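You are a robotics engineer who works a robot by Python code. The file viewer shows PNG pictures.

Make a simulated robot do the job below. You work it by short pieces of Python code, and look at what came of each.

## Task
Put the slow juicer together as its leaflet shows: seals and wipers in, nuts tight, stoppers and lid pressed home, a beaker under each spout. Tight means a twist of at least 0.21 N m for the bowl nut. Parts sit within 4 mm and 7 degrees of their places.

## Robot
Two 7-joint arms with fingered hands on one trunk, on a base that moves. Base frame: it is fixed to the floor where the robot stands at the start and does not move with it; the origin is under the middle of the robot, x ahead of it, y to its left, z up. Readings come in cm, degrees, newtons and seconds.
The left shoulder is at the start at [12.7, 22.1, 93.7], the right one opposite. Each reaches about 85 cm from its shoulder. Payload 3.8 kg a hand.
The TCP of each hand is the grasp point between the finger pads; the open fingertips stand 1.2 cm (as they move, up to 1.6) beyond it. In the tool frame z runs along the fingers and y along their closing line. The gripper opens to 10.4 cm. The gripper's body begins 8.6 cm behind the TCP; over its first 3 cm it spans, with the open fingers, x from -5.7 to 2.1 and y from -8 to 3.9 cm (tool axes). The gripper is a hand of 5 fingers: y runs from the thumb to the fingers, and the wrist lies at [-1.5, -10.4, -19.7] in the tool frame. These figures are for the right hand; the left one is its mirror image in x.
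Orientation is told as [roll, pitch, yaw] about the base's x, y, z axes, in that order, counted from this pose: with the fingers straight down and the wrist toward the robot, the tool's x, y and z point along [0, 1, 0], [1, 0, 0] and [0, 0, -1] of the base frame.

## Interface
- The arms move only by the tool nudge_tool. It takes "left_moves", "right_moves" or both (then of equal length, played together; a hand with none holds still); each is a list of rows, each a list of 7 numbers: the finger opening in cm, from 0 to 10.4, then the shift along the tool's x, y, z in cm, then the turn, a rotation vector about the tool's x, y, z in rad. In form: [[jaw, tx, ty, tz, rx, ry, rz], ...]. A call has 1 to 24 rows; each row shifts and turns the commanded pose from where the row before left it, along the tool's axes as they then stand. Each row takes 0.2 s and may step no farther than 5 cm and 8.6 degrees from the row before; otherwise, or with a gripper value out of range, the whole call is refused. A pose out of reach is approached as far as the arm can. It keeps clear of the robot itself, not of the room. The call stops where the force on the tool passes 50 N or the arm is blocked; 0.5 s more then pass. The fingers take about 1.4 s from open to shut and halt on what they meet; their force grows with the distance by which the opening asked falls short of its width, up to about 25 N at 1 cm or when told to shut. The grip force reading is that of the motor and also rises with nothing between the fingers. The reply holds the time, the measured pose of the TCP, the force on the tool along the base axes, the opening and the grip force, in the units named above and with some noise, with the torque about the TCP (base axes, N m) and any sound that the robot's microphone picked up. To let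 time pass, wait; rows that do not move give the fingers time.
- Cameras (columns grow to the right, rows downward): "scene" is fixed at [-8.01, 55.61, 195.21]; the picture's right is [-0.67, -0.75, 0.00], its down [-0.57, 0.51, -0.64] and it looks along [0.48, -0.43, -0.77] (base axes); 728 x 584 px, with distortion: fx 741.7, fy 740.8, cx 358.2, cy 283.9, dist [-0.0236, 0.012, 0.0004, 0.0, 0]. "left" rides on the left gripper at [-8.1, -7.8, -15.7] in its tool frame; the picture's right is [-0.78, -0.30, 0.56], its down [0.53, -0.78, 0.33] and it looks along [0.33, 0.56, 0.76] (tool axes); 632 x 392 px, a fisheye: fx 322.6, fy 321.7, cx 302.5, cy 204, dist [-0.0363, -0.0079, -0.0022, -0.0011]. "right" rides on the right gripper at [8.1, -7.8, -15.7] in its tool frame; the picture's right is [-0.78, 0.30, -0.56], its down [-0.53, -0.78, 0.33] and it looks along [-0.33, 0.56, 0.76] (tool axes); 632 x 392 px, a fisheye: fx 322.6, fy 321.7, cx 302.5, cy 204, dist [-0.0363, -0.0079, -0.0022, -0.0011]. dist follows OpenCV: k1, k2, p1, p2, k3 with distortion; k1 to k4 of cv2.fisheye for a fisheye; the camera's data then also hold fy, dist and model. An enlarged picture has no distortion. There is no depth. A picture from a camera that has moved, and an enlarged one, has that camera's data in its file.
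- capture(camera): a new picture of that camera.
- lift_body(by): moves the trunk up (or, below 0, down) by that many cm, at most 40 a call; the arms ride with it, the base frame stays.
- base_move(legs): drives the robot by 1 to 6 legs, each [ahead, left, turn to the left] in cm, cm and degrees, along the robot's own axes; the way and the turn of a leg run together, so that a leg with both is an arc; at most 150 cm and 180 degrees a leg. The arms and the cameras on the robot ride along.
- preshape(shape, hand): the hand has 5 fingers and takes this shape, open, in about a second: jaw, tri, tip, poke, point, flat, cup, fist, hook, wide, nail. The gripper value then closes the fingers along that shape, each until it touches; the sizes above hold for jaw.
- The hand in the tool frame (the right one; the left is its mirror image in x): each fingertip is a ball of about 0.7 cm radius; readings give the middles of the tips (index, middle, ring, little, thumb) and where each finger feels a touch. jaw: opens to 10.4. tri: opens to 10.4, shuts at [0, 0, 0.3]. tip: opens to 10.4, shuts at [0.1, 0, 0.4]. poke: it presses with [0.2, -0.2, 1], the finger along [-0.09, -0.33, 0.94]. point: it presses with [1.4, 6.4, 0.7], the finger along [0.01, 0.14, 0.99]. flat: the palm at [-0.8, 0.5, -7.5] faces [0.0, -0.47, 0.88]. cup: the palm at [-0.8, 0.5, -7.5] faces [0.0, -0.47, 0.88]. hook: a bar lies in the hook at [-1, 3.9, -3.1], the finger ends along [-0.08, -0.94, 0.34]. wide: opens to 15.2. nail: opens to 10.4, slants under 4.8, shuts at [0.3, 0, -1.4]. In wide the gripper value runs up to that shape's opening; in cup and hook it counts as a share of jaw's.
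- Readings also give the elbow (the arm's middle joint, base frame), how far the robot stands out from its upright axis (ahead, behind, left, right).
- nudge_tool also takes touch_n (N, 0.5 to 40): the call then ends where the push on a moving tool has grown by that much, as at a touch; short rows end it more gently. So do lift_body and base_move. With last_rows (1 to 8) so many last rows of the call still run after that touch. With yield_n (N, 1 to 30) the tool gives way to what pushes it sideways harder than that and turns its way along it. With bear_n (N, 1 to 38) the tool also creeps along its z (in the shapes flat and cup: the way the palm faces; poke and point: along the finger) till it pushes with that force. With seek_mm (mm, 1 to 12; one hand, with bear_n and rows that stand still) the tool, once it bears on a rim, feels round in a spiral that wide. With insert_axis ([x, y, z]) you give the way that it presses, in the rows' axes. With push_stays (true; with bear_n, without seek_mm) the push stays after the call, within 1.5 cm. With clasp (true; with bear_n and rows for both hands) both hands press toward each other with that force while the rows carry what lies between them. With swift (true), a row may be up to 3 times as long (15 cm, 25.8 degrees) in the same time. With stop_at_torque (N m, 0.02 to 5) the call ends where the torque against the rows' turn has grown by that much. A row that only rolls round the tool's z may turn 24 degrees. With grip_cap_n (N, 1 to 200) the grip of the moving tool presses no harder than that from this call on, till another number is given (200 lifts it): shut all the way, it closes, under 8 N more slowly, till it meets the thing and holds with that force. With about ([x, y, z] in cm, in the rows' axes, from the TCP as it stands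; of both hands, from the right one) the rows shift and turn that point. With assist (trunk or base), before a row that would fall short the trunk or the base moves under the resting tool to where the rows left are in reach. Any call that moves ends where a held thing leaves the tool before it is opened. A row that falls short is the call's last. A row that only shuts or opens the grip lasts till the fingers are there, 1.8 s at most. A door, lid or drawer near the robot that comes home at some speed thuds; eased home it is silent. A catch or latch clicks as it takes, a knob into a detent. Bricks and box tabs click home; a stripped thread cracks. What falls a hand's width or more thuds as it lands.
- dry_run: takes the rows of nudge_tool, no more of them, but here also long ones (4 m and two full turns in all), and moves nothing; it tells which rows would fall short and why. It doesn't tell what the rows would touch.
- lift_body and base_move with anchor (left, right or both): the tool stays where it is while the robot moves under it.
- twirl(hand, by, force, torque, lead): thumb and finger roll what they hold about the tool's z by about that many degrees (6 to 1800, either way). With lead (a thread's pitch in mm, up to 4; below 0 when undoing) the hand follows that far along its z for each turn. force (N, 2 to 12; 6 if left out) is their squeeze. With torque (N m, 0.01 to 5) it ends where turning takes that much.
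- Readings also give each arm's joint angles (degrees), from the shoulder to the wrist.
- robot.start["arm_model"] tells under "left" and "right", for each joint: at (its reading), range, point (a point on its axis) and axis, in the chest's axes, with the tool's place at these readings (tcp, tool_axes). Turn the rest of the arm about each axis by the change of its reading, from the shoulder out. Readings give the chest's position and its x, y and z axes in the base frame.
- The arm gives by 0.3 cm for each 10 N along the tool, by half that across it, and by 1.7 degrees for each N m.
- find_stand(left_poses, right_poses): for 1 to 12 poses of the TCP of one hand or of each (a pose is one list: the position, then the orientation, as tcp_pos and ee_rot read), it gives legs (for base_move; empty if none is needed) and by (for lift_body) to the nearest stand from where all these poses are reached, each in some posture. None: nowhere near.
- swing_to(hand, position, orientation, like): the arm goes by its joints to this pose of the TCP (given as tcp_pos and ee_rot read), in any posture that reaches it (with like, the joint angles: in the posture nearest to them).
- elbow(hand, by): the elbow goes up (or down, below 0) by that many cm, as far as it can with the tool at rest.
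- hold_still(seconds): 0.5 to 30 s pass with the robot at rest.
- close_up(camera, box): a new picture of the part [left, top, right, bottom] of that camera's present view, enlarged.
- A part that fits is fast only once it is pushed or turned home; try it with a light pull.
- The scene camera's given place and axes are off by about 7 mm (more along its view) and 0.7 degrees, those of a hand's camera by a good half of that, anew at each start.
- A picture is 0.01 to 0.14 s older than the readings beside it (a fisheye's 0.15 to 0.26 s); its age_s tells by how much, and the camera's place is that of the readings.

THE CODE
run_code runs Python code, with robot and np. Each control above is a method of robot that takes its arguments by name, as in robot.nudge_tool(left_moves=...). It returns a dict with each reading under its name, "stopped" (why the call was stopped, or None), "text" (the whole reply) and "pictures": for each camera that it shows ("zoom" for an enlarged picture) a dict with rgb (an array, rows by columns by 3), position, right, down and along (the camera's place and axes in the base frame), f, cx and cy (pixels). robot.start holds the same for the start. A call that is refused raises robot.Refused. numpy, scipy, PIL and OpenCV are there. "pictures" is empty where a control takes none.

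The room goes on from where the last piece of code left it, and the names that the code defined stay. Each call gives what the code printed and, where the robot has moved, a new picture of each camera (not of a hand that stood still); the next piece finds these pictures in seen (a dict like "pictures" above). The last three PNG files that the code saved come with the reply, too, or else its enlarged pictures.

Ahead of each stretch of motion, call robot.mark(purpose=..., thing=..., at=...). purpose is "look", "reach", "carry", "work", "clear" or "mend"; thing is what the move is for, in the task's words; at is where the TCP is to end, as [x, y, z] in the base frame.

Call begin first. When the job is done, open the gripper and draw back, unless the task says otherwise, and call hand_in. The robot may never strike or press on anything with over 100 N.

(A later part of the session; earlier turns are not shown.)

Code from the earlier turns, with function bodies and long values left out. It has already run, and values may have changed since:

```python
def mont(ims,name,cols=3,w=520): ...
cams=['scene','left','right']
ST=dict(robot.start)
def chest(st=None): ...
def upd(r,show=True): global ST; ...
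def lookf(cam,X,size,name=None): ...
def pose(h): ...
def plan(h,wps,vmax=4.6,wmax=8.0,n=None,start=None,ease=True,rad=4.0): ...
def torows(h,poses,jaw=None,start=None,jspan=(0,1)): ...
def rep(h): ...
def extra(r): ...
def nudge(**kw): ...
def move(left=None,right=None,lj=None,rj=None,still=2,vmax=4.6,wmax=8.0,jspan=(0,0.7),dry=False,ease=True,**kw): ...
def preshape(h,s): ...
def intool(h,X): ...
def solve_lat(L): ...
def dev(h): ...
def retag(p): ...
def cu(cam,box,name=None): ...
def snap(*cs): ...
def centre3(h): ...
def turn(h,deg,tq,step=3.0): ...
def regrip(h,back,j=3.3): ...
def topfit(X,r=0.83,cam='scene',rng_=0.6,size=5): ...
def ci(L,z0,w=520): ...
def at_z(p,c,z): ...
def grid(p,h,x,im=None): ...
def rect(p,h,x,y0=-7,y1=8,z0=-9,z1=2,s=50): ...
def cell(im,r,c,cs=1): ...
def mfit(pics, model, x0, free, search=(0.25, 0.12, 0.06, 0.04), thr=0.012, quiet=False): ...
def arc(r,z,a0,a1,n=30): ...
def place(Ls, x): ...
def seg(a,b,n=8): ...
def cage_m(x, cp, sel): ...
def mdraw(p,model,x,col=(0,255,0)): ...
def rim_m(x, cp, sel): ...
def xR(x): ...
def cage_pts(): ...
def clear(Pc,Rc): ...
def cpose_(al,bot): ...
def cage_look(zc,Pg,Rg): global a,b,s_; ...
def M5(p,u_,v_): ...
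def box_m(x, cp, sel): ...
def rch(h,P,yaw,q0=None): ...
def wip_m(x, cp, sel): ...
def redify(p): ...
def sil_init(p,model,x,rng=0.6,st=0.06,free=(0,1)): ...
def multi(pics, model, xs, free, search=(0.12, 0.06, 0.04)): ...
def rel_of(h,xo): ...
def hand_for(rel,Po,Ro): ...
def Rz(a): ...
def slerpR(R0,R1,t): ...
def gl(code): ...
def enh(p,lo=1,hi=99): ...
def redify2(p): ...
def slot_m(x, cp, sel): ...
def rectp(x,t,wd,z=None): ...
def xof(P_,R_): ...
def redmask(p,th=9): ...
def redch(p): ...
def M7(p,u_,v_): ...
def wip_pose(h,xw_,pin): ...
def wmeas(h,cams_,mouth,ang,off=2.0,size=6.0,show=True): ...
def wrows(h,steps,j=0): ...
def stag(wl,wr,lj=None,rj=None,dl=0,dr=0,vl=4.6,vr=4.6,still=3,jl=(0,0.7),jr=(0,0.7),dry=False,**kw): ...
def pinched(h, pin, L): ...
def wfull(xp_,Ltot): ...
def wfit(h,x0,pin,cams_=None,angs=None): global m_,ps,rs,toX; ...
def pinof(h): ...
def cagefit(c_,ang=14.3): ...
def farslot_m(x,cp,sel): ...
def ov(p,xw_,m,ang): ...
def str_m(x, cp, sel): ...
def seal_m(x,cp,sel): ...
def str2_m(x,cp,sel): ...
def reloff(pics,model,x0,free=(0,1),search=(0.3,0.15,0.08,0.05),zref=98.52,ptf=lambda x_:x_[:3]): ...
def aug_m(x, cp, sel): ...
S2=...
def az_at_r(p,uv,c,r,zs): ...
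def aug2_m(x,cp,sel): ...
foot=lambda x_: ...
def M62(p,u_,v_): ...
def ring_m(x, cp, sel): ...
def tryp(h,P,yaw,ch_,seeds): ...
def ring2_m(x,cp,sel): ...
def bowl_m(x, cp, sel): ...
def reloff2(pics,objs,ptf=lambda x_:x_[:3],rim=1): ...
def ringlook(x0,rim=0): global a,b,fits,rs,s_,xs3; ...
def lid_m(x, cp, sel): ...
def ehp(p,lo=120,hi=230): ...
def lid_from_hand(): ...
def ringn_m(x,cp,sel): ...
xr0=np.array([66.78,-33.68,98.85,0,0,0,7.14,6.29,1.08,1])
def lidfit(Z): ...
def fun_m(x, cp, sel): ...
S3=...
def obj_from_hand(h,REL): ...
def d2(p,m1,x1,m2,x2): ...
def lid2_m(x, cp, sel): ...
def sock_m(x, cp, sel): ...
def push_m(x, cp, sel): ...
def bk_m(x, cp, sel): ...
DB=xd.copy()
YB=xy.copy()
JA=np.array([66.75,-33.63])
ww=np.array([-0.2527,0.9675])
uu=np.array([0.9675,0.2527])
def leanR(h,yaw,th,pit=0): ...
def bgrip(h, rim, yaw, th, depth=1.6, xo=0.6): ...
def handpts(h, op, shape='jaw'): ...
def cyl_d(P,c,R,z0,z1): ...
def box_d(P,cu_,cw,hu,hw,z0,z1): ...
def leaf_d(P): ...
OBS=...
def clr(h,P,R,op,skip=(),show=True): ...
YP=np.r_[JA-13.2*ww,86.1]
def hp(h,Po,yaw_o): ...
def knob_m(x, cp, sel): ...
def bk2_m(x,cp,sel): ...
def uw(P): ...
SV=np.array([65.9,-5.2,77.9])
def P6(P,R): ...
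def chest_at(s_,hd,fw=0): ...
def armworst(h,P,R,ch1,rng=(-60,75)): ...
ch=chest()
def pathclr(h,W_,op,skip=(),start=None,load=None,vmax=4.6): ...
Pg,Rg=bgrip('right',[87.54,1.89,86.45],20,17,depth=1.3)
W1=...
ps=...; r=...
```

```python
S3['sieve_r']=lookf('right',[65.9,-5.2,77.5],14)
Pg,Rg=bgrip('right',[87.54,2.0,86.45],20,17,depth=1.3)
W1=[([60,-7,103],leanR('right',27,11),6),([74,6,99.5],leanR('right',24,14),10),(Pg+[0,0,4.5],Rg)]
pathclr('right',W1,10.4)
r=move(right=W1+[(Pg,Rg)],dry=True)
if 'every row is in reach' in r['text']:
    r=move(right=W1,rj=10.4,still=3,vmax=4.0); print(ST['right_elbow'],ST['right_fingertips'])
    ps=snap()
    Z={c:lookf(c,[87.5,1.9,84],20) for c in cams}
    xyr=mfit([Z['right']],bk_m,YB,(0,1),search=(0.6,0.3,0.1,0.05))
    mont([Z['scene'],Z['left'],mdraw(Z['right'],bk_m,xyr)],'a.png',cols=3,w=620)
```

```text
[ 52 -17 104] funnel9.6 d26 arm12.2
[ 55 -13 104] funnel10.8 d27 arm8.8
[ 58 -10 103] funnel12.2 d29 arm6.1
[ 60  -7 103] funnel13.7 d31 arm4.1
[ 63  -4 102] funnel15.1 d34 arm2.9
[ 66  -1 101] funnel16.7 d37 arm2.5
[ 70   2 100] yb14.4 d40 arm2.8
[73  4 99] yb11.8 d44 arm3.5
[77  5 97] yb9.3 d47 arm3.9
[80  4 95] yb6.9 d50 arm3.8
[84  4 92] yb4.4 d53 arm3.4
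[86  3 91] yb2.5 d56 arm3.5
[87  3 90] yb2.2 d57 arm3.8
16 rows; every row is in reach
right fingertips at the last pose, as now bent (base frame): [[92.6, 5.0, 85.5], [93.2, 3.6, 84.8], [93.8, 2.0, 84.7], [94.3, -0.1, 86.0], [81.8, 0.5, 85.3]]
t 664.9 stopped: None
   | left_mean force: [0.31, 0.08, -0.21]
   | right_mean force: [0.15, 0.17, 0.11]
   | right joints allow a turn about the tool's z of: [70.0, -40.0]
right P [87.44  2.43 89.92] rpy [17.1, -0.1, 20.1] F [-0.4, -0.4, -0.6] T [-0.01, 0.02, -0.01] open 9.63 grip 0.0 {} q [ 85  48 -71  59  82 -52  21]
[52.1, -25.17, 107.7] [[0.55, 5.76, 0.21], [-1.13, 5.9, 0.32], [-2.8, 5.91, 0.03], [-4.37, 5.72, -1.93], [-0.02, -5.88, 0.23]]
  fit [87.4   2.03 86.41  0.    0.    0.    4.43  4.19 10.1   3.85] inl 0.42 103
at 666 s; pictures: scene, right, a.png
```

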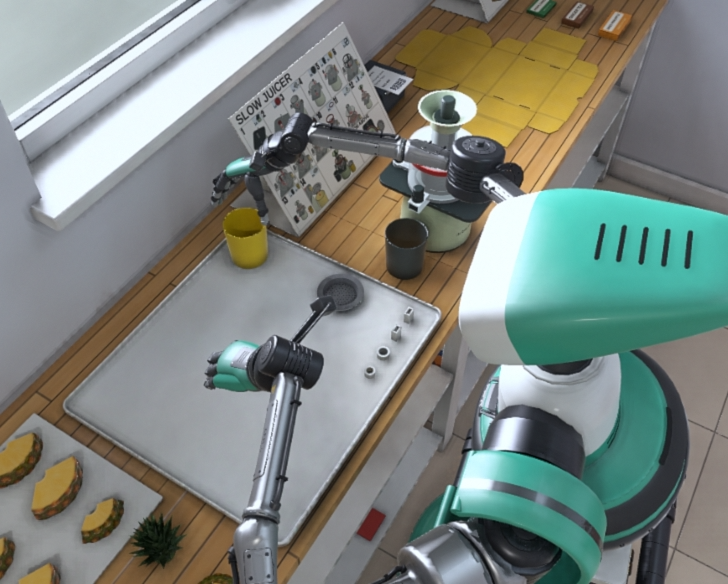

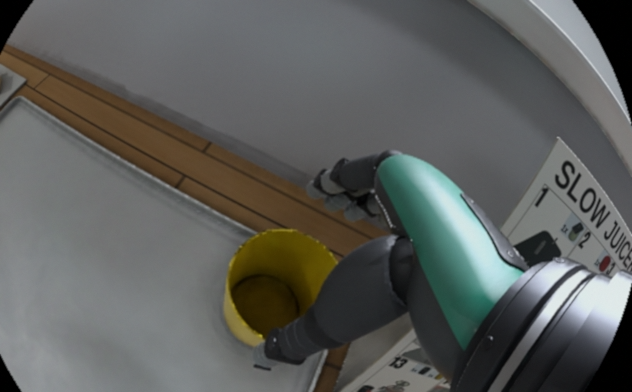

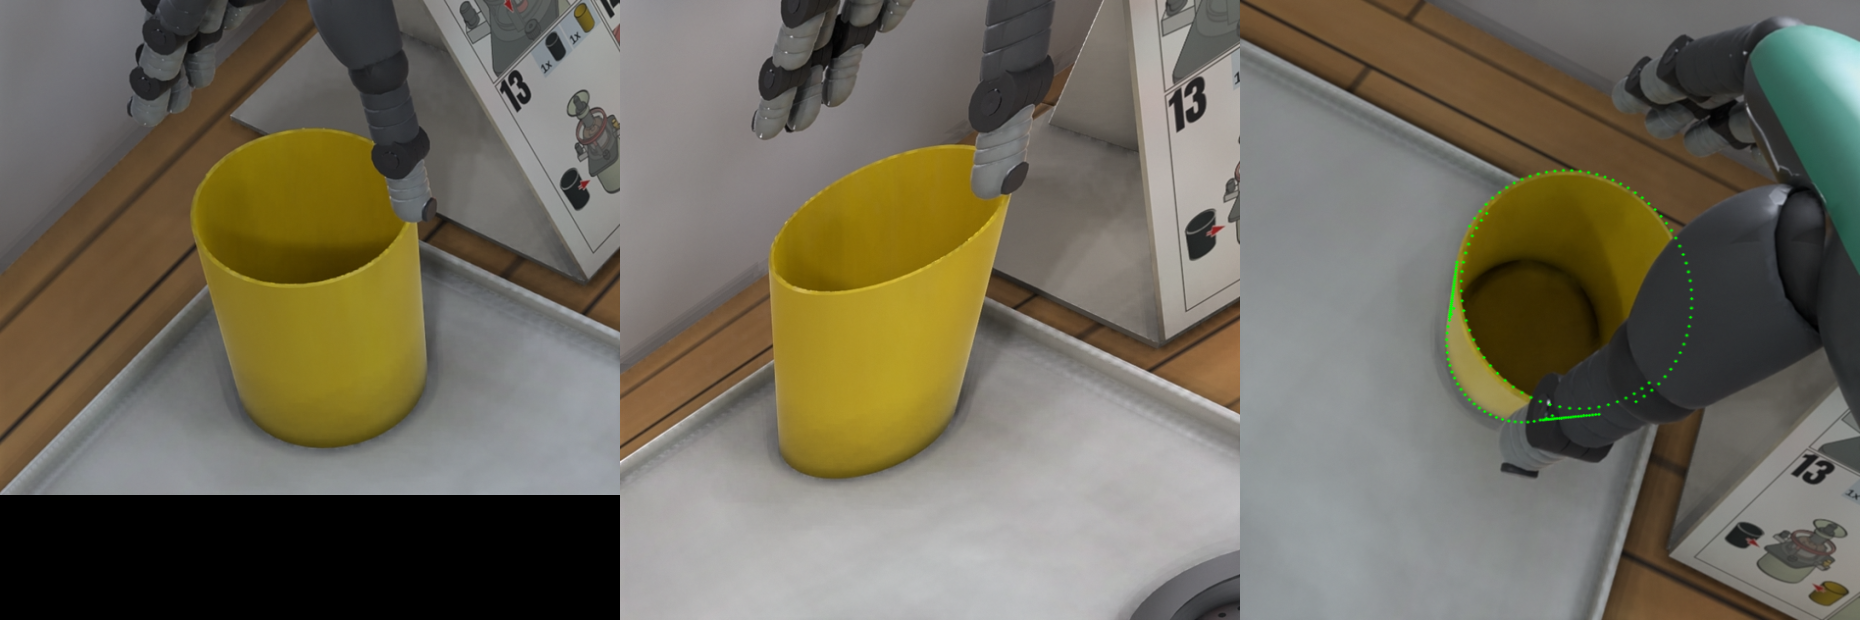

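```python
Pg,Rg=bgrip('right',[87.43,2.02,86.45],20,17,depth=1.4)
robot.mark(purpose='reach',thing='yellow beaker',at=list(map(float,Pg)))
r=move(right=[(Pg,Rg)],still=1,vmax=1.6,touch_n=5)
if not r['stopped']:
    r=nudge(right_moves=[[7.4,0,0,0,0,0,0]]*5,grip_cap_n=12)
    print(ST['right_fingertips'],ST['right_elbow'])
ps=snap()
Z={c:lookf(c,[87.5,1.9,83],18) for c in cams}
XY={c:mfit([Z[c]],bk_m,xyr,(0,1),search=(0.5,0.25,0.1,0.05)) for c in cams}
t_=mfit([Z['scene']],bk_m,XY['scene'],(0,1,3,4),search=(0.1,0.05))
print(intool('right',XY['right']))
mont([mdraw(Z[c],bk_m,XY[c]) for c in cams],'a.png',cols=3,w=620)
```

```text
t 668.7 stopped: None
   | right joints allow a turn about the tool's z of: [70.0, -40.0]
right P [87.26  2.68 85.05] rpy [17.2, -0.1, 20.0] F [0.1, -0.8, 0.1] T [0.03, -0.03, 0.0] open 9.63 grip 0.0 {} q [ 80  47 -71  58  81 -47  20]
t 670.5 stopped: None
   | left_mean force: [0.0, 0.15, -0.1]
   | right_mean force: [0.03, -0.03, 0.14]
   | right_touch: [[0.48, 4.44, -1.38], [-1.1, 4.36, 0.38], [-2.44, 4.15, 0.09], -, [-0.02, -3.96, -0.1]]
   | right joints allow a turn about the tool's z of: [70.0, -40.0]
right P [87.25  2.68 85.06] rpy [17.1, -0.1, 20.0] F [-0.1, -0.3, -0.7] T [-0.02, -0.04, 0.03] open 8.33 grip 12.2 {'right_touch': [[0.48, 4.44, -1.38], [-1.1, 4.36, 0.38], [-2.44, 4.15, 0.09], None, [-0.02, -3.96, -0.1]]} q [ 80  47 -71  58  81 -47  20]
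[[0.64, 4.67, 0.37], [-1.12, 4.92, 0.42], [-2.78, 4.58, 0.02], [-4.31, 4.75, -1.33], [-0.06, -4.62, 0.37]] [51.6, -24.82, 106.08]
  fit [87.82  1.89 86.41  0.    0.    0.    4.43  4.19 10.1   3.85] inl 0.68 133
  fit [87.79  2.02 86.41  0.    0.    0.    4.43  4.19 10.1   3.85] inl 0.52 146
  fit [87.68  2.03 86.41  0.    0.    0.    4.43  4.19 10.1   3.85] inl 0.68 103
  fit [87.83  1.89 86.41 -0.15  0.04  0.    4.43  4.19 10.1   3.85] inl 0.73 133
[-0.33  0.19 -1.51]
at 672 s; pictures: scene, right, a.png
```

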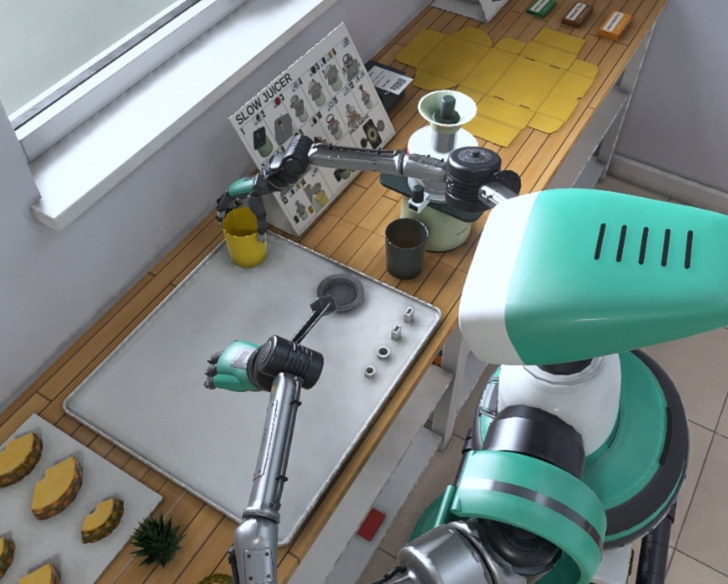

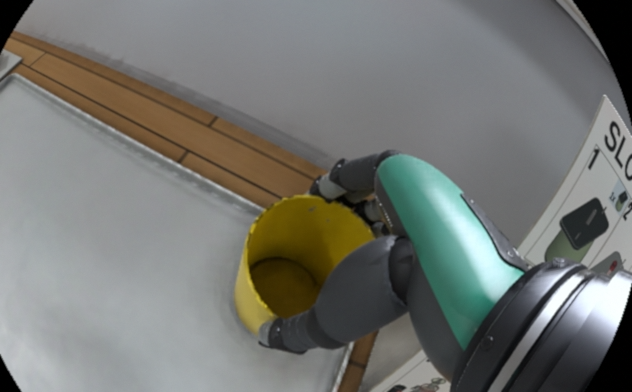

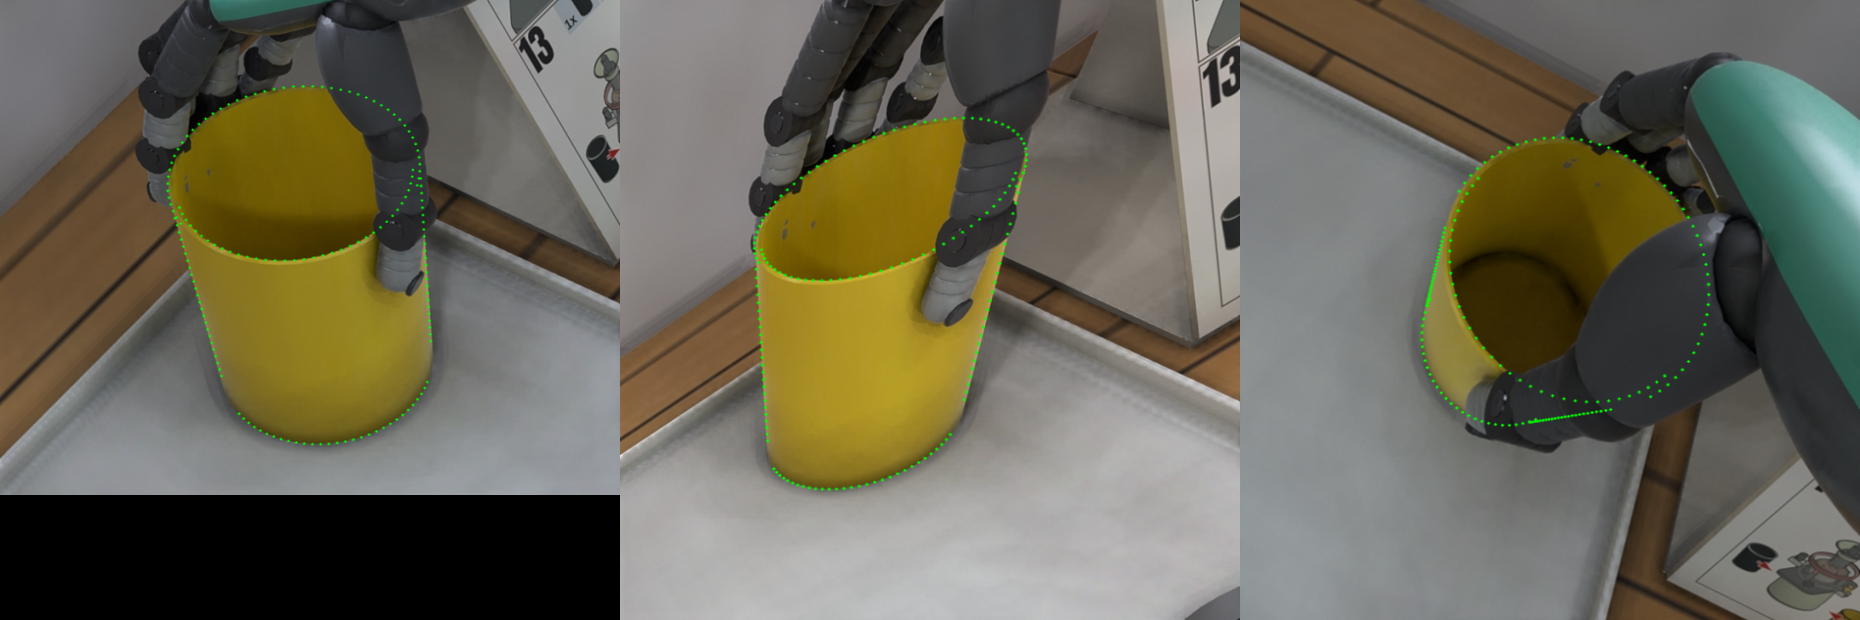

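```python
xo=XY['right'].copy(); xo[:2]=[87.72,2.02]
REL=rel_of('right',xo)
OBS['nutN']=lambda P:cyl_d(P,JA-9.3*uu-2.9*ww,1.6,90,94); OBS['nutN2']=lambda P:cyl_d(P,JA-9.8*uu,1.6,90,94)
def U(a,b,z): return np.r_[JA+a*uu+b*ww,z]
def hq(Po,yaw_o): return hand_for(REL,Po,Rz(yaw_o))
Wp=[(*hq(xo[:3]+[-0.3,0,5.0],0),3),(*hq([72,4,101],3),10),(*hq([53,-13,109],15),8),(*hq([49.5,-34,110],14),8),(*hq([54,-49,104],2),7),(*hq(U(-1,-17.2,90.0),-3),2.5),(*hq(U(0,-16.4,87.8),-3),1.5),hq(U(0,-13.2,86.8),0)]
pathclr('right',Wp,8.3,skip=('yb','top'),load=(REL,4.43,10.1),vmax=3.8)
r=move(right=Wp,dry=True,vmax=3.8)
```

```text
[87  3 87] leaflet3.4 d57 arm3.9 load leaflet6.0
[86  3 91] leaflet4.8 d55 arm3.5 load leaflet6.6
[83  3 93] leaflet7.3 d53 arm3.4 load leaflet8.0
[80  4 95] leaflet10.3 d50 arm3.7 load leaflet10.2
[76  4 97] leaflet13.6 d47 arm3.3 load leaflet12.8
[73  3 98] leaflet16.7 d44 arm3.1 load leaflet15.5
[ 70   2 100] funnel16.8 d41 arm2.7 load db15.4
[ 67   0 101] funnel16.1 d38 arm2.5 load db13.6
[ 64  -2 103] funnel15.4 d36 arm2.6 load db12.1
[ 62  -4 104] funnel14.2 d33 arm3.2 load db11.2
[ 59  -7 105] funnel13.4 d32 arm4.4 load db11.1
[ 56  -9 106] funnel12.8 d30 arm6.0 load spouts11.2
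[ 54 -12 107] funnel11.7 d29 arm8.4 load stopD10.3
[ 52 -15 108] funnel10.2 d29 arm11.2 load stopD9.5
[ 51 -19 108] funnel8.2 d30 arm14.2 load stopD8.8
[ 51 -23 108] funnel6.0 d31 arm16.6 load bowl7.0
[ 50 -26 108] funnel4.2 d33 arm18.0 load bowl5.8
[ 50 -30 108] funnel3.2 d35 arm19.3 load bowl5.1
[ 50 -34 108] funnel3.3 d38 arm20.5 load bowl4.8
[ 50 -37 107] funnel4.4 d40 arm21.4 load nutN24.2
[ 51 -41 106] funnel5.4 d42 arm22.2 load nutN3.2
[ 52 -44 104] funnel6.4 d45 arm22.8 load nutN2.6
[ 54 -47 102] bowl6.2 d47 arm22.7 load nutN3.4
[ 57 -48 100] bowl5.7 d49 arm21.6 load plate1.7
[ 59 -49  98] stopY5.1 d51 arm20.1 load plate2.3
[ 62 -49  95] spouts2.8 d52 arm18.2 load spouts3.1
[ 65 -49  93] spouts1.9 d54 arm16.2 load spouts1.6
[ 68 -50  90] spouts3.0 d56 arm14.2 load spouts1.2
[ 70 -49  87] spouts4.6 d57 arm12.0 load spouts1.7
[ 70 -47  86] spouts3.2 d56 arm10.3 load base2.5
[ 70 -46  85] spouts2.1 d55 arm9.7 load base1.3
33 rows; every row is in reach
right fingertips at the last pose, as now bent (base frame): [[73.6, -43.5, 85.4], [74.3, -45.0, 84.9], [74.7, -46.7, 84.8], [75.3, -48.3, 85.7], [65.1, -47.2, 85.2]]
at 674 s; pictures: scene
```

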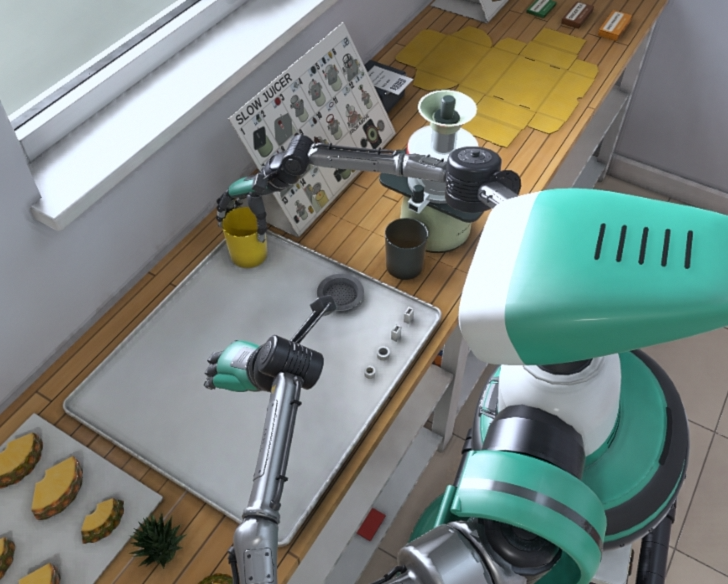

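```python
Wa=[(*hq(xo[:3]+[-0.3,0,5.0],0),3),(*hq([72,4,101],3),10),(*hq([53,-13,109],15),8),(*hq([49,-35,110],14),8),(*hq([54,-51.5,104],2),7),hq(U(-4,-18.3,91.5),-4)]
Wb=[(*hq(U(-0.8,-17.2,87.6),-3),2.0),hq(U(0,-13.2,86.8),0)]
print(len(plan('right',Wa,4.7)))
pathclr('right',Wa,8.3,skip=('yb','top'),load=(REL,4.43,10.1),vmax=4.7)
pathclr('right',Wb,8.3,skip=('yb','top'),load=(REL,4.43,10.1),vmax=1.8,start=Wa[-1])
r=move(right=Wa[:-1]+[(*Wa[-1],1)]+Wb,dry=True,vmax=3.8)
```

```text
24
[87  3 88] leaflet3.5 d57 arm3.8 load leaflet6.0
[85  3 91] leaflet5.7 d54 arm3.4 load leaflet7.0
[81  3 94] leaflet9.1 d51 arm3.6 load leaflet9.2
[77  4 96] leaflet13.1 d47 arm3.4 load leaflet12.4
[73  3 99] leaflet16.9 d43 arm3.1 load leaflet15.7
[ 69   2 101] funnel16.6 d40 arm2.6 load db14.8
[ 65  -1 102] funnel15.7 d37 arm2.5 load db12.8
[ 62  -4 104] funnel14.4 d34 arm3.1 load db11.3
[ 59  -7 105] funnel13.4 d31 arm4.4 load db11.1
[ 56 -10 106] funnel12.5 d30 arm6.6 load spouts10.9
[ 53 -14 107] funnel11.0 d29 arm9.8 load stopD9.9
[ 51 -18 108] funnel8.8 d30 arm13.5 load stopD9.0
[ 51 -23 108] funnel6.1 d31 arm16.7 load bowl7.2
[ 50 -27 108] funnel4.2 d33 arm18.4 load bowl5.9
[ 49 -32 108] funnel3.6 d36 arm20.2 load bowl5.3
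[ 49 -36 108] funnel4.5 d39 arm21.7 load nutN24.9
[ 50 -41 106] funnel6.1 d42 arm22.8 load nutN4.1
[ 52 -45 105] funnel7.5 d46 arm23.8 load nutN3.8
[ 54 -49 103] bowl8.0 d49 arm23.2 load plate4.5
[ 57 -51 100] bowl7.9 d51 arm21.8 load plate3.8
[ 60 -51  97] stopY6.3 d53 arm19.9 load plate4.6
[ 63 -51  94] spouts3.9 d54 arm17.8 load spouts4.2
[ 66 -52  91] spouts4.4 d56 arm15.9 load spouts3.3
[ 67 -52  90] spouts4.8 d57 arm15.1 load spouts3.2
[ 68 -51  89] spouts4.6 d57 arm14.6 load spouts2.8
[ 68 -51  88] spouts4.6 d57 arm13.6 load spouts2.4
[ 69 -50  87] spouts4.7 d57 arm12.5 load spouts2.3
[ 70 -49  86] spouts4.4 d57 arm11.4 load spouts2.5
[ 70 -47  86] spouts3.4 d56 arm10.5 load spouts2.9
[ 70 -46  86] spouts2.5 d55 arm9.9 load base1.8
[ 70 -46  85] spouts2.1 d55 arm9.7 load base1.3
34 rows; every row is in reach
right fingertips at the last pose, as now bent (base frame): [[73.6, -43.5, 85.4], [74.3, -45.0, 84.9], [74.6, -46.7, 84.8], [75.3, -48.4, 85.7], [65.0, -47.3, 85.3]]
at 676 s; pictures: scene
```

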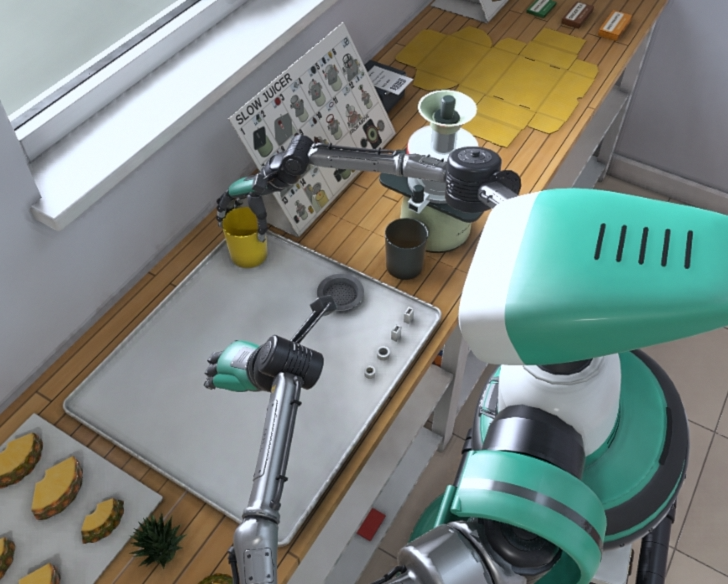

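```python
robot.mark(purpose='carry',thing='yellow beaker',at=list(map(float,Wb[-1][0]-[0,0,0.8])))
r=move(right=Wa,vmax=4.7,still=0)
ok=(not r['stopped']) and np.linalg.norm(pose('right')[0]-Wa[-1][0])<0.8
if ok:
    r=move(right=Wb,vmax=1.8,still=4)
ps=snap()
x0=np.r_[obj_from_hand('right',REL),DB[6:]]; print(np.round(x0,2),uw(x0))
zl=lookf('right',x0[:3],13); zs=lookf('scene',x0[:3]+[0,0,4],26); zk=lookf('right',np.r_[JA-9.2*ww,94.5],5)
br=mfit([zl],bk_m,x0,(0,1),search=(0.4,0.2,0.1,0.05)); br2=mfit([zl],bk_m,br,(0,1,3,4),search=(0.1,0.05))
kr=mfit([zk],knob_m,np.r_[JA-9.2*ww,95.55,0,0,0,1.05,1.6],(0,1),search=(0.5,0.25,0.1,0.05))
print('beaker',uw(br),uw(br2),'stopper',uw(kr))
mont([mdraw(zl,bk_m,br),mdraw(zk,knob_m,kr),mdraw(zs,bk_m,br)],'a.png',cols=3,w=620)
```

```text
t 681.3 stopped: None
   | right_touch: [[0.49, 4.36, -1.2], [-1.14, 4.28, 0.38], [-2.57, 4.12, 0.04], -, [0.05, -3.96, 0.0]]
   | right joints allow a turn about the tool's z of: [150.0, -30.0]
right P [ 66.84 -51.65  90.23] rpy [17.1, 0.1, 15.9] F [1.0, 0.1, -0.8] T [0.01, 0.0, -0.03] open 8.05 grip 12.0 {'right_touch': [[0.49, 4.36, -1.2], [-1.14, 4.28, 0.38], [-2.57, 4.12, 0.04], None, [0.05, -3.96, 0.0]]} q [ 114  112 -101   62  120  -71  -40]
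t 683.7 stopped: None
   | left_mean force: [-0.19, 0.1, -0.02]
   | right_mean force: [-0.02, 0.04, -0.53]
   | right_touch: [[0.5, 4.44, -1.29], [-1.1, 4.41, 0.4], [-2.56, 4.07, 0.09], -, [-0.04, -3.91, 0.01]]
   | right joints allow a turn about the tool's z of: [160.0, -30.0]
right P [ 69.59 -45.84  85.33] rpy [17.0, -0.1, 19.7] F [0.3, -0.1, -0.4] T [0.01, -0.02, 0.03] open 8.05 grip 11.9 {'right_touch': [[0.5, 4.44, -1.29], [-1.1, 4.41, 0.4], [-2.56, 4.07, 0.09], None, [-0.04, -3.91, 0.01]]} q [ 116  109 -112   67  126  -61  -41]
[ 70.06 -46.5   86.68  -0.09  -0.03   0.     4.43   4.19  10.1    3.85] [ -0.05 -13.29]
  fit [ 69.99 -46.66  86.68  -0.09  -0.03   0.     4.43   4.19  10.1    3.85] inl 0.45 80
  fit [ 70.04 -46.62  86.68  -0.69   0.64   0.     4.43   4.19  10.1    3.85] inl 0.66 76
  fit [ 68.87 -42.54  95.55   0.     0.     0.     1.05   1.6 ] inl 0.59 49
beaker [ -0.15 -13.42] [ -0.1 -13.4] stopper [-0.2  -9.16]
at 685 s; pictures: scene, right, a.png
```

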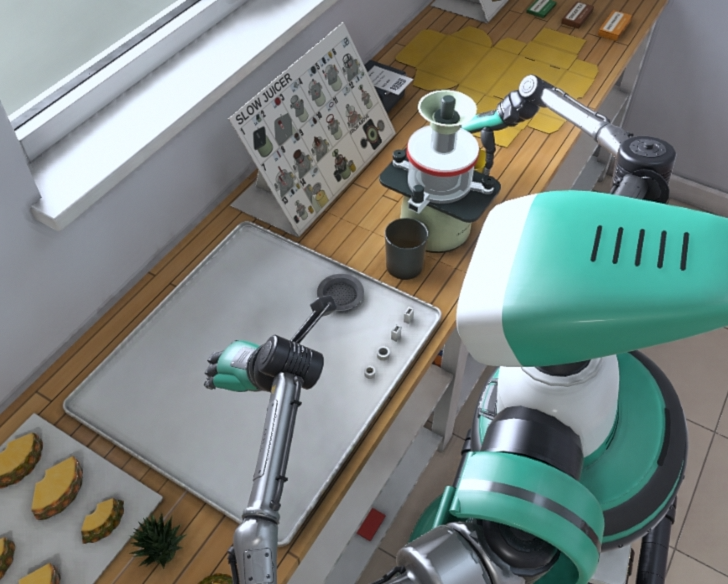

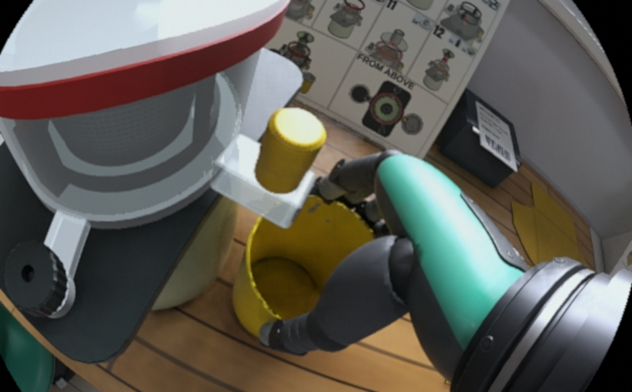

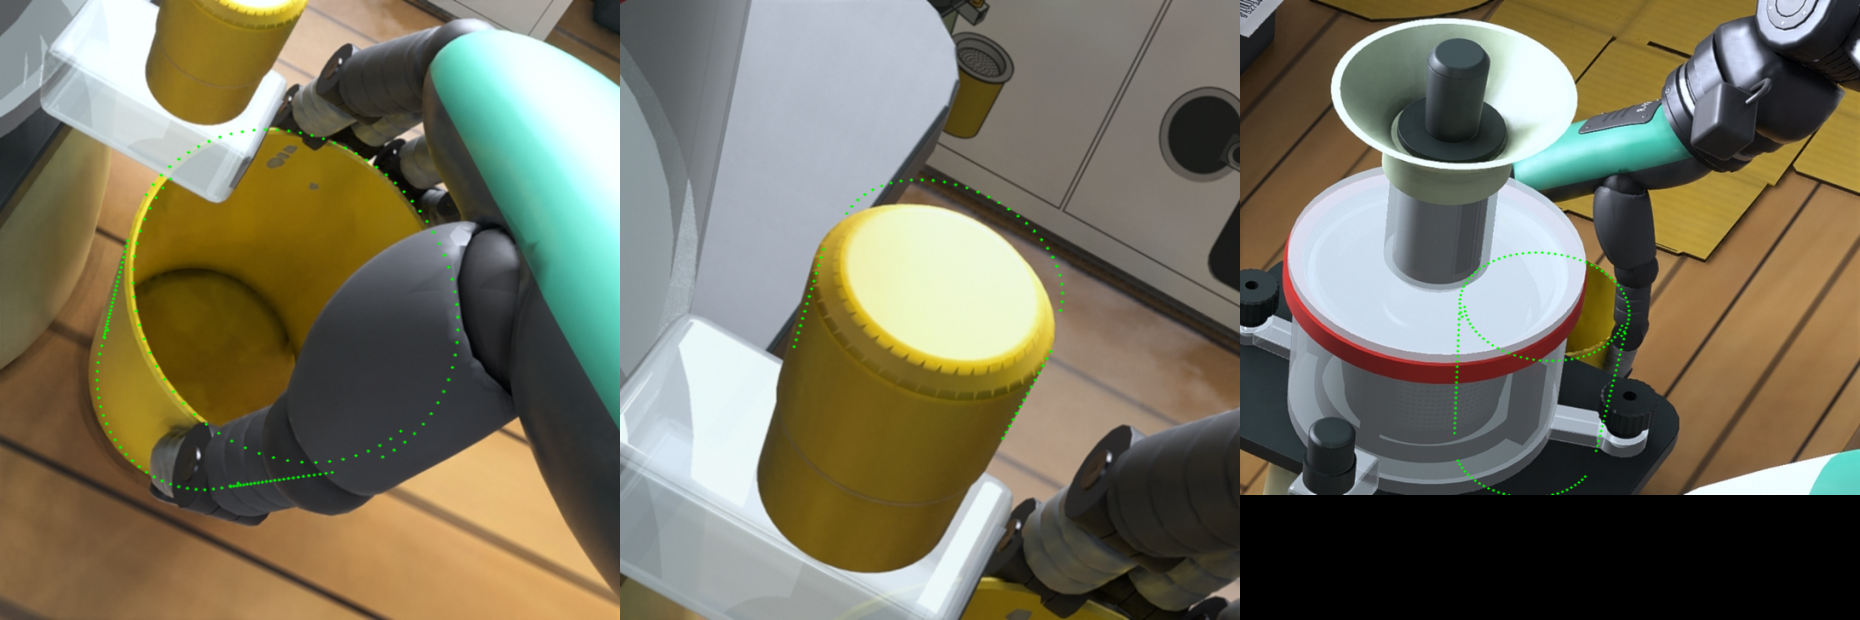

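```python
br2=mfit([zl],bk_m,np.r_[br[:3],-1,1.5,br[5:]],(0,1,3,4),search=(0.5,0.25,0.1,0.05))
bot=br2[:3]+xR(br2)@np.array([0,0,-10.1])
def top_m(x,cp,sel): return place([arc(x[6],0,0,352,45)],x),0
kr=mfit([zk],top_m,np.r_[68.75,-42.6,95.55,0,0,0,0.83],(0,1,6),search=(0.4,0.2,0.1,0.05))
zr=lookf('right',U(-3,-6,98),10); zb=lookf('right',U(-5,-5,76.3),10)
rr=mfit([redify(zr)],ringn_m,np.r_[JA,xr0[2:]],(0,1),search=(0.4,0.2,0.1,0.05))
zs2=lookf('scene',x0[:3]+[-2,-2,0],9)
def arcs_m(x,cp,sel): return place([arc(x[6],0,170,290,40),arc(x[7],0,170,290,40)],x),0
bs=mfit([zs2],arcs_m,br2,(0,1),search=(0.3,0.15,0.08))
print('rim',uw(br2),'bottom',uw(bot),'stopper',uw(kr),'ring',uw(rr),'scene rim',uw(bs))
mont([mdraw(zl,bk_m,br2),mdraw(zk,top_m,kr),mdraw(zr,ringn_m,rr),mdraw(zs2,arcs_m,bs)],'a.png',cols=2,w=620)
```

```text
fit [ 69.96 -46.87  86.68   3.21   0.33   0.     4.43   4.19  10.1    3.85] inl 0.66 94
  fit [ 68.62 -42.63  95.55   0.     0.     0.     0.83] inl 0.87 45
  fit [ 66.61 -33.64  98.85   0.     0.     0.     7.14   6.29   1.08   1.  ] inl 0.47 40
  fit [ 70.22 -46.99  86.68   3.21   0.33   0.     4.43   4.19  10.1    3.85] inl 0.55 55
rim [ -0.24 -13.63] bottom [ -0.15 -13.06] stopper [-0.46 -9.18] ring [-0.14  0.03] scene rim [ -0.02 -13.8 ]
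at 687 s; pictures: a.png
```

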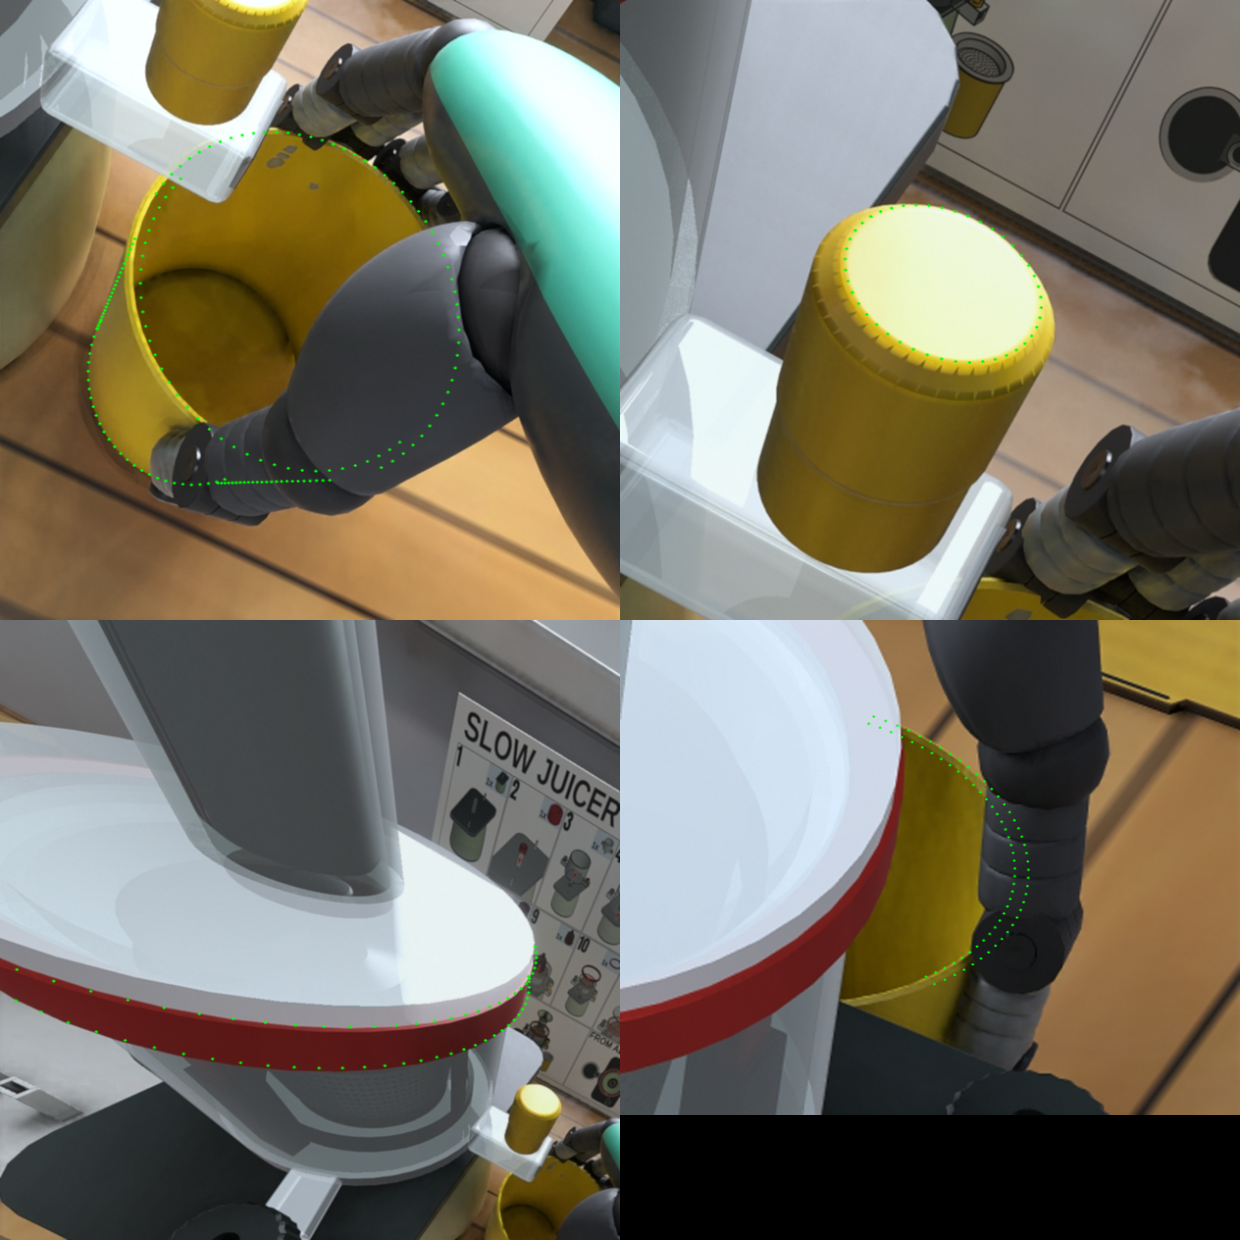

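```python
r=nudge(right_moves=wrows('right',[[0,0,-0.3],[0,0,-0.2],[0,0,-0.15],[0,0,-0.1],[0,0,-0.1]],7.4)+[[7.4,0,0,0,0,0,0]]*3,touch_n=2.5)
def sv_m(x,cp,sel):
    # flange top centre X,Y,Z,rx,ry,0,Ro,Ri,dz,Rb
    if sel is None: sel=np.degrees(np.arctan2(cp[1]-x[1],cp[0]-x[0]))
    a_=sel; return place([arc(x[6],0,a_+75,a_+285,50),arc(x[6],-0.1,a_-70,a_+70,30),arc(x[7],0,0,354,60),arc(x[9],-x[8],a_+110,a_+250,30)],x),sel
zs=lookf('scene',SV,13)
pics=[S3['sieve'],S3['sieve2'],S3['sieve3'],S3['sieve4'],S3['sieve_r'],S2['sieve']]
s0=np.array([65.9,-5.2,77.9,0,0,0,4.79,3.7,1.25,3.25])
xs=[mfit([p],sv_m,s0,(0,1),search=(0.4,0.2,0.1,0.05),quiet=True) for p in pics]
xsv=mfit(pics,sv_m,np.mean(xs,0),(0,1,2,6,7,8,9),search=(0.3,0.15,0.08,0.05))
xs=multi(pics,sv_m,[xsv]*len(pics),(6,7,8,9),search=(0.2,0.1,0.05))
mont([mdraw(p,sv_m,x_) for p,x_ in zip(pics,xs)],'a.png',cols=3,w=600)
```

```text
t 690.8 stopped: None
   | left_mean force: [-0.19, -0.25, -0.04]
   | right_mean force: [-0.2, 0.5, 0.57]
   | right_touch: [[0.47, 4.47, -1.24], [-1.12, 4.22, 0.4], [-2.46, 4.11, 0.08], -, [-0.01, -3.96, -0.13]]
   | right joints allow a turn about the tool's z of: [160.0, -30.0]
right P [ 69.75 -45.67  84.6 ] rpy [17.0, -0.1, 19.7] F [-0.1, 0.8, 0.4] T [-0.01, 0.0, -0.01] open 8.22 grip 11.5 {'right_touch': [[0.47, 4.47, -1.24], [-1.12, 4.22, 0.4], [-2.46, 4.11, 0.08], None, [-0.01, -3.96, -0.13]]} q [ 116  109 -114   66  127  -60  -42]
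  fit [65.89 -5.17 77.88  0.    0.    0.    4.81  3.65  1.53  3.4 ] inl 0.65 785
  fit [65.89 -5.17 77.88  0.    0.    0.    4.81  3.65  1.48  3.4  66.08 -5.25 65.81 -5.14 65.89 -5.19 65.89 -5.14 65.87 -4.95 65.9  -5.15] inl 0.78 915
at 691 s; pictures: scene, right, a.png
```

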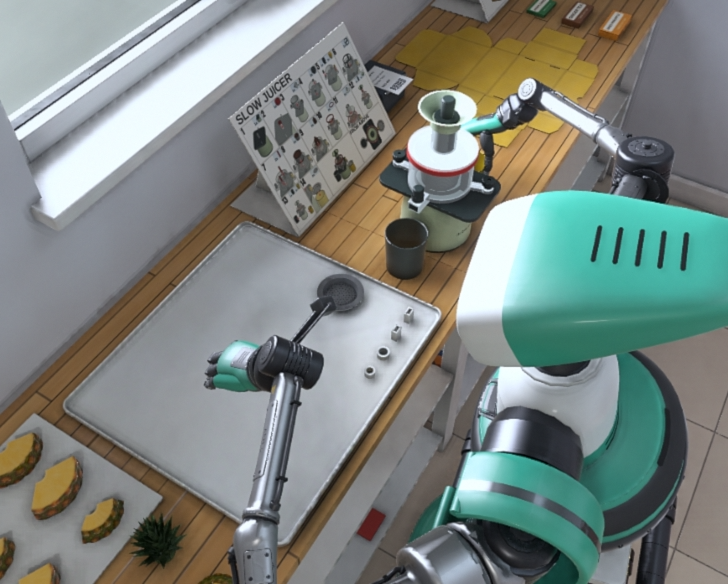

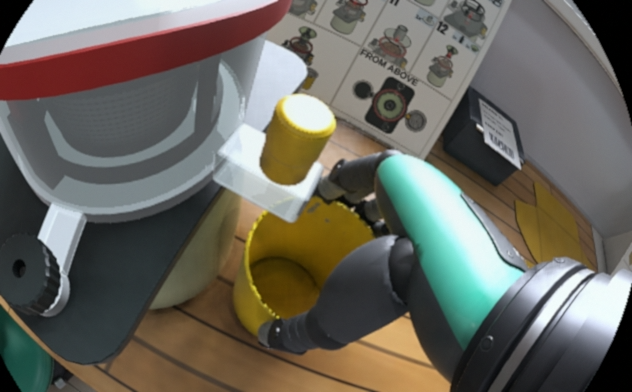

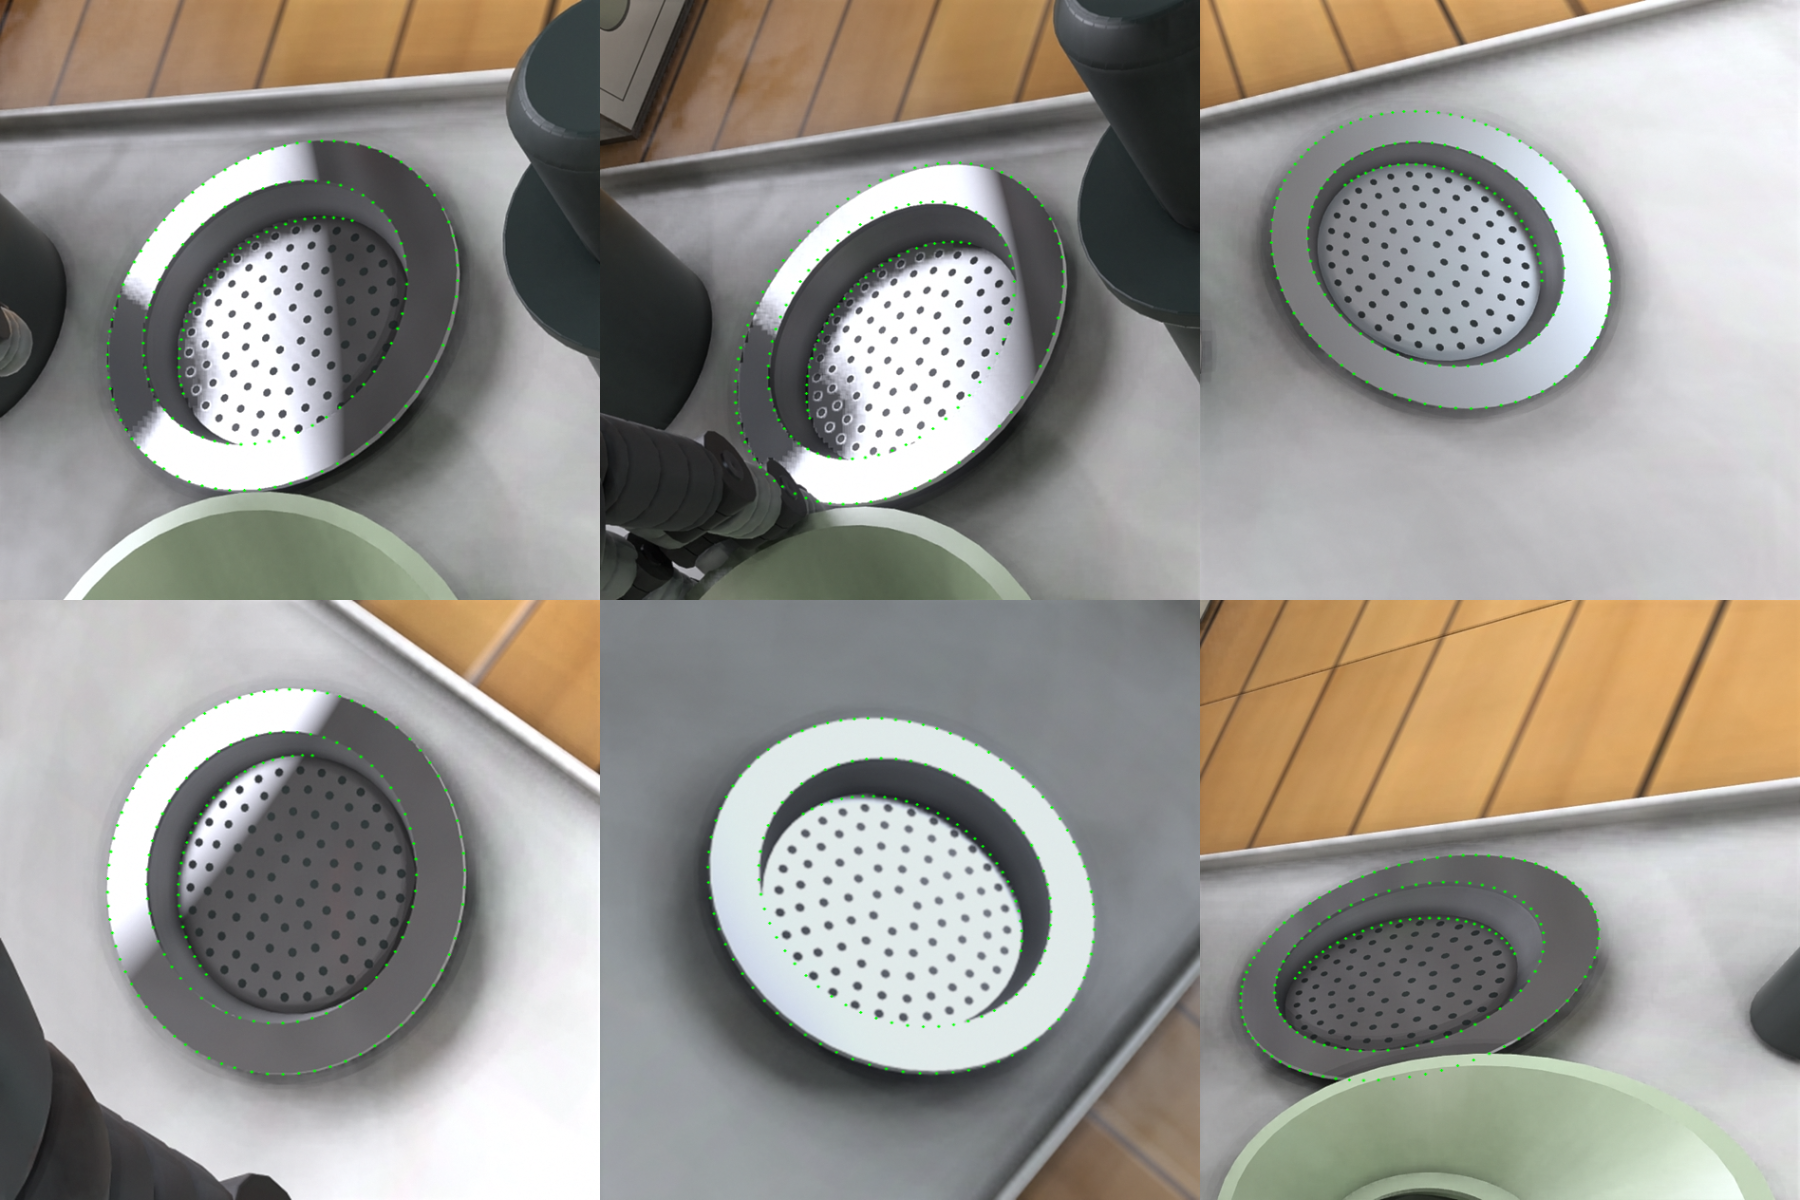

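```python
SVX=np.r_[65.89,-5.15,77.88,0,0,0,4.81,3.65,1.48,3.4]; YB[:2]=JA-13.2*ww; YB[2]=86.0
P_,R_=pose('right')
Ps,Rs=bgrip('right',SVX[:3],25,7,depth=0.13,xo=0.45); print(Ps)
for yaw in (15,22,30):
    for th in (5,8):
        for dz in (0,2.2):
            P,R=bgrip('right',U(0,-13.2,86.15+dz),yaw,th,depth=0.13,xo=0.45); print(yaw,th,dz,end=''); clr('right',P,R,9.6,skip=('yb',))
Wo=[(P_+R_@np.array([0,0,-4.0])-np.r_[1.2*ww,0],R_,2.5),(U(-7,-18.5,96),leanR('right',22,14))]
pathclr('right',Wo,10.4,skip=('yb','top'),vmax=3.0)
W1=[([53,-50,102],leanR('right',28,10),7),([49,-35,105],leanR('right',40,7),8),([53,-14,100],leanR('right',42,7),8),(Ps+[-1,0,10],Rs,5),(Ps+[0,0,4.5],Rs)]
pathclr('right',W1,10.4,skip=('top',),start=Wo[-1])
r=move(right=Wo[:-1]+[(*Wo[-1],1)]+W1+[(Ps,Rs)],dry=True)
```

```text
[65.7  -4.74 77.75]
15 5 0   clear {'stopY': 1.4, 'spouts': 1.8, 'bowl': 1.9, 'funnel': 2.7}
15 5 2.2   clear {'stopY': 2.2, 'funnel': 2.2, 'spouts': 2.8, 'bowl': 3.7}
15 8 0   clear {'stopY': 1.9, 'spouts': 2.0, 'bowl': 2.5, 'funnel': 3.1}
15 8 2.2   clear {'stopY': 2.6, 'funnel': 2.8, 'spouts': 2.9, 'bowl': 4.3}
22 5 0   clear {'stopY': 1.2, 'spouts': 1.5, 'bowl': 2.8, 'plate': 3.8}
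22 5 2.2   clear {'stopY': 2.1, 'spouts': 2.6, 'funnel': 3.5, 'plate': 3.7}
22 8 0   clear {'stopY': 1.7, 'spouts': 1.8, 'bowl': 3.4, 'plate': 3.9}
22 8 2.2   clear {'stopY': 2.5, 'spouts': 2.8, 'plate': 3.8, 'funnel': 4.0}
30 5 0   clear {'stopY': 1.0, 'spouts': 1.2, 'plate': 3.0, 'base': 3.6}
30 5 2.2   clear {'stopY': 1.9, 'spouts': 2.4, 'plate': 3.0, 'base': 3.6}
30 8 0   clear {'spouts': 1.4, 'stopY': 1.5, 'plate': 3.2, 'base': 3.6}
30 8 2.2   clear {'stopY': 2.3, 'spouts': 2.5, 'plate': 3.0, 'base': 3.6}
[ 70 -46  86] spouts3.0 d56 arm10.0
[ 70 -48  88] spouts4.2 d56 arm11.9
[ 69 -49  90] spouts3.5 d57 arm13.6
[ 68 -51  92] spouts3.5 d56 arm15.0
[ 66 -52  94] spouts4.3 d56 arm16.4
[ 65 -53  95] spouts5.4 d57 arm17.2
[ 65 -53  96] spouts5.9 d57 arm17.5
[ 63 -53  97] stopY5.7 d55 arm18.5
[ 59 -52  99] stopY6.8 d52 arm20.5
[ 55 -50 101] bowl6.7 d49 arm22.4
[ 53 -47 102] bowl6.1 d46 arm23.1
[ 51 -43 103] bowl5.4 d42 arm22.1
[ 50 -38 104] funnel3.5 d38 arm20.7
[ 50 -34 104] funnel2.4 d35 arm19.1
[ 50 -30 104] funnel3.0 d32 arm17.4
[ 51 -25 103] funnel4.9 d30 arm15.6
[ 52 -21 102] funnel6.9 d28 arm14.3
[ 53 -17 100] funnel9.0 d26 arm13.3
[ 55 -14  98] funnel10.3 d26 arm12.6
[ 57 -11  96] db10.5 d27 arm11.3
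[60 -9 93] db9.5 d29 arm10.4
[62 -7 90] db8.5 d31 arm9.6
[65 -5 87] db8.6 d34 arm8.3
[65 -5 84] db7.9 d35 arm8.0
[66 -5 82] db7.2 d36 arm7.7
24 rows; every row is in reach
right fingertips at the last pose, as now bent (base frame): [[69.3, -2.3, 77.6], [70.3, -3.7, 77.4], [70.6, -5.4, 77.6], [71.5, -6.8, 78.8], [61.2, -6.8, 77.5]]
at 693 s; pictures: scene
```

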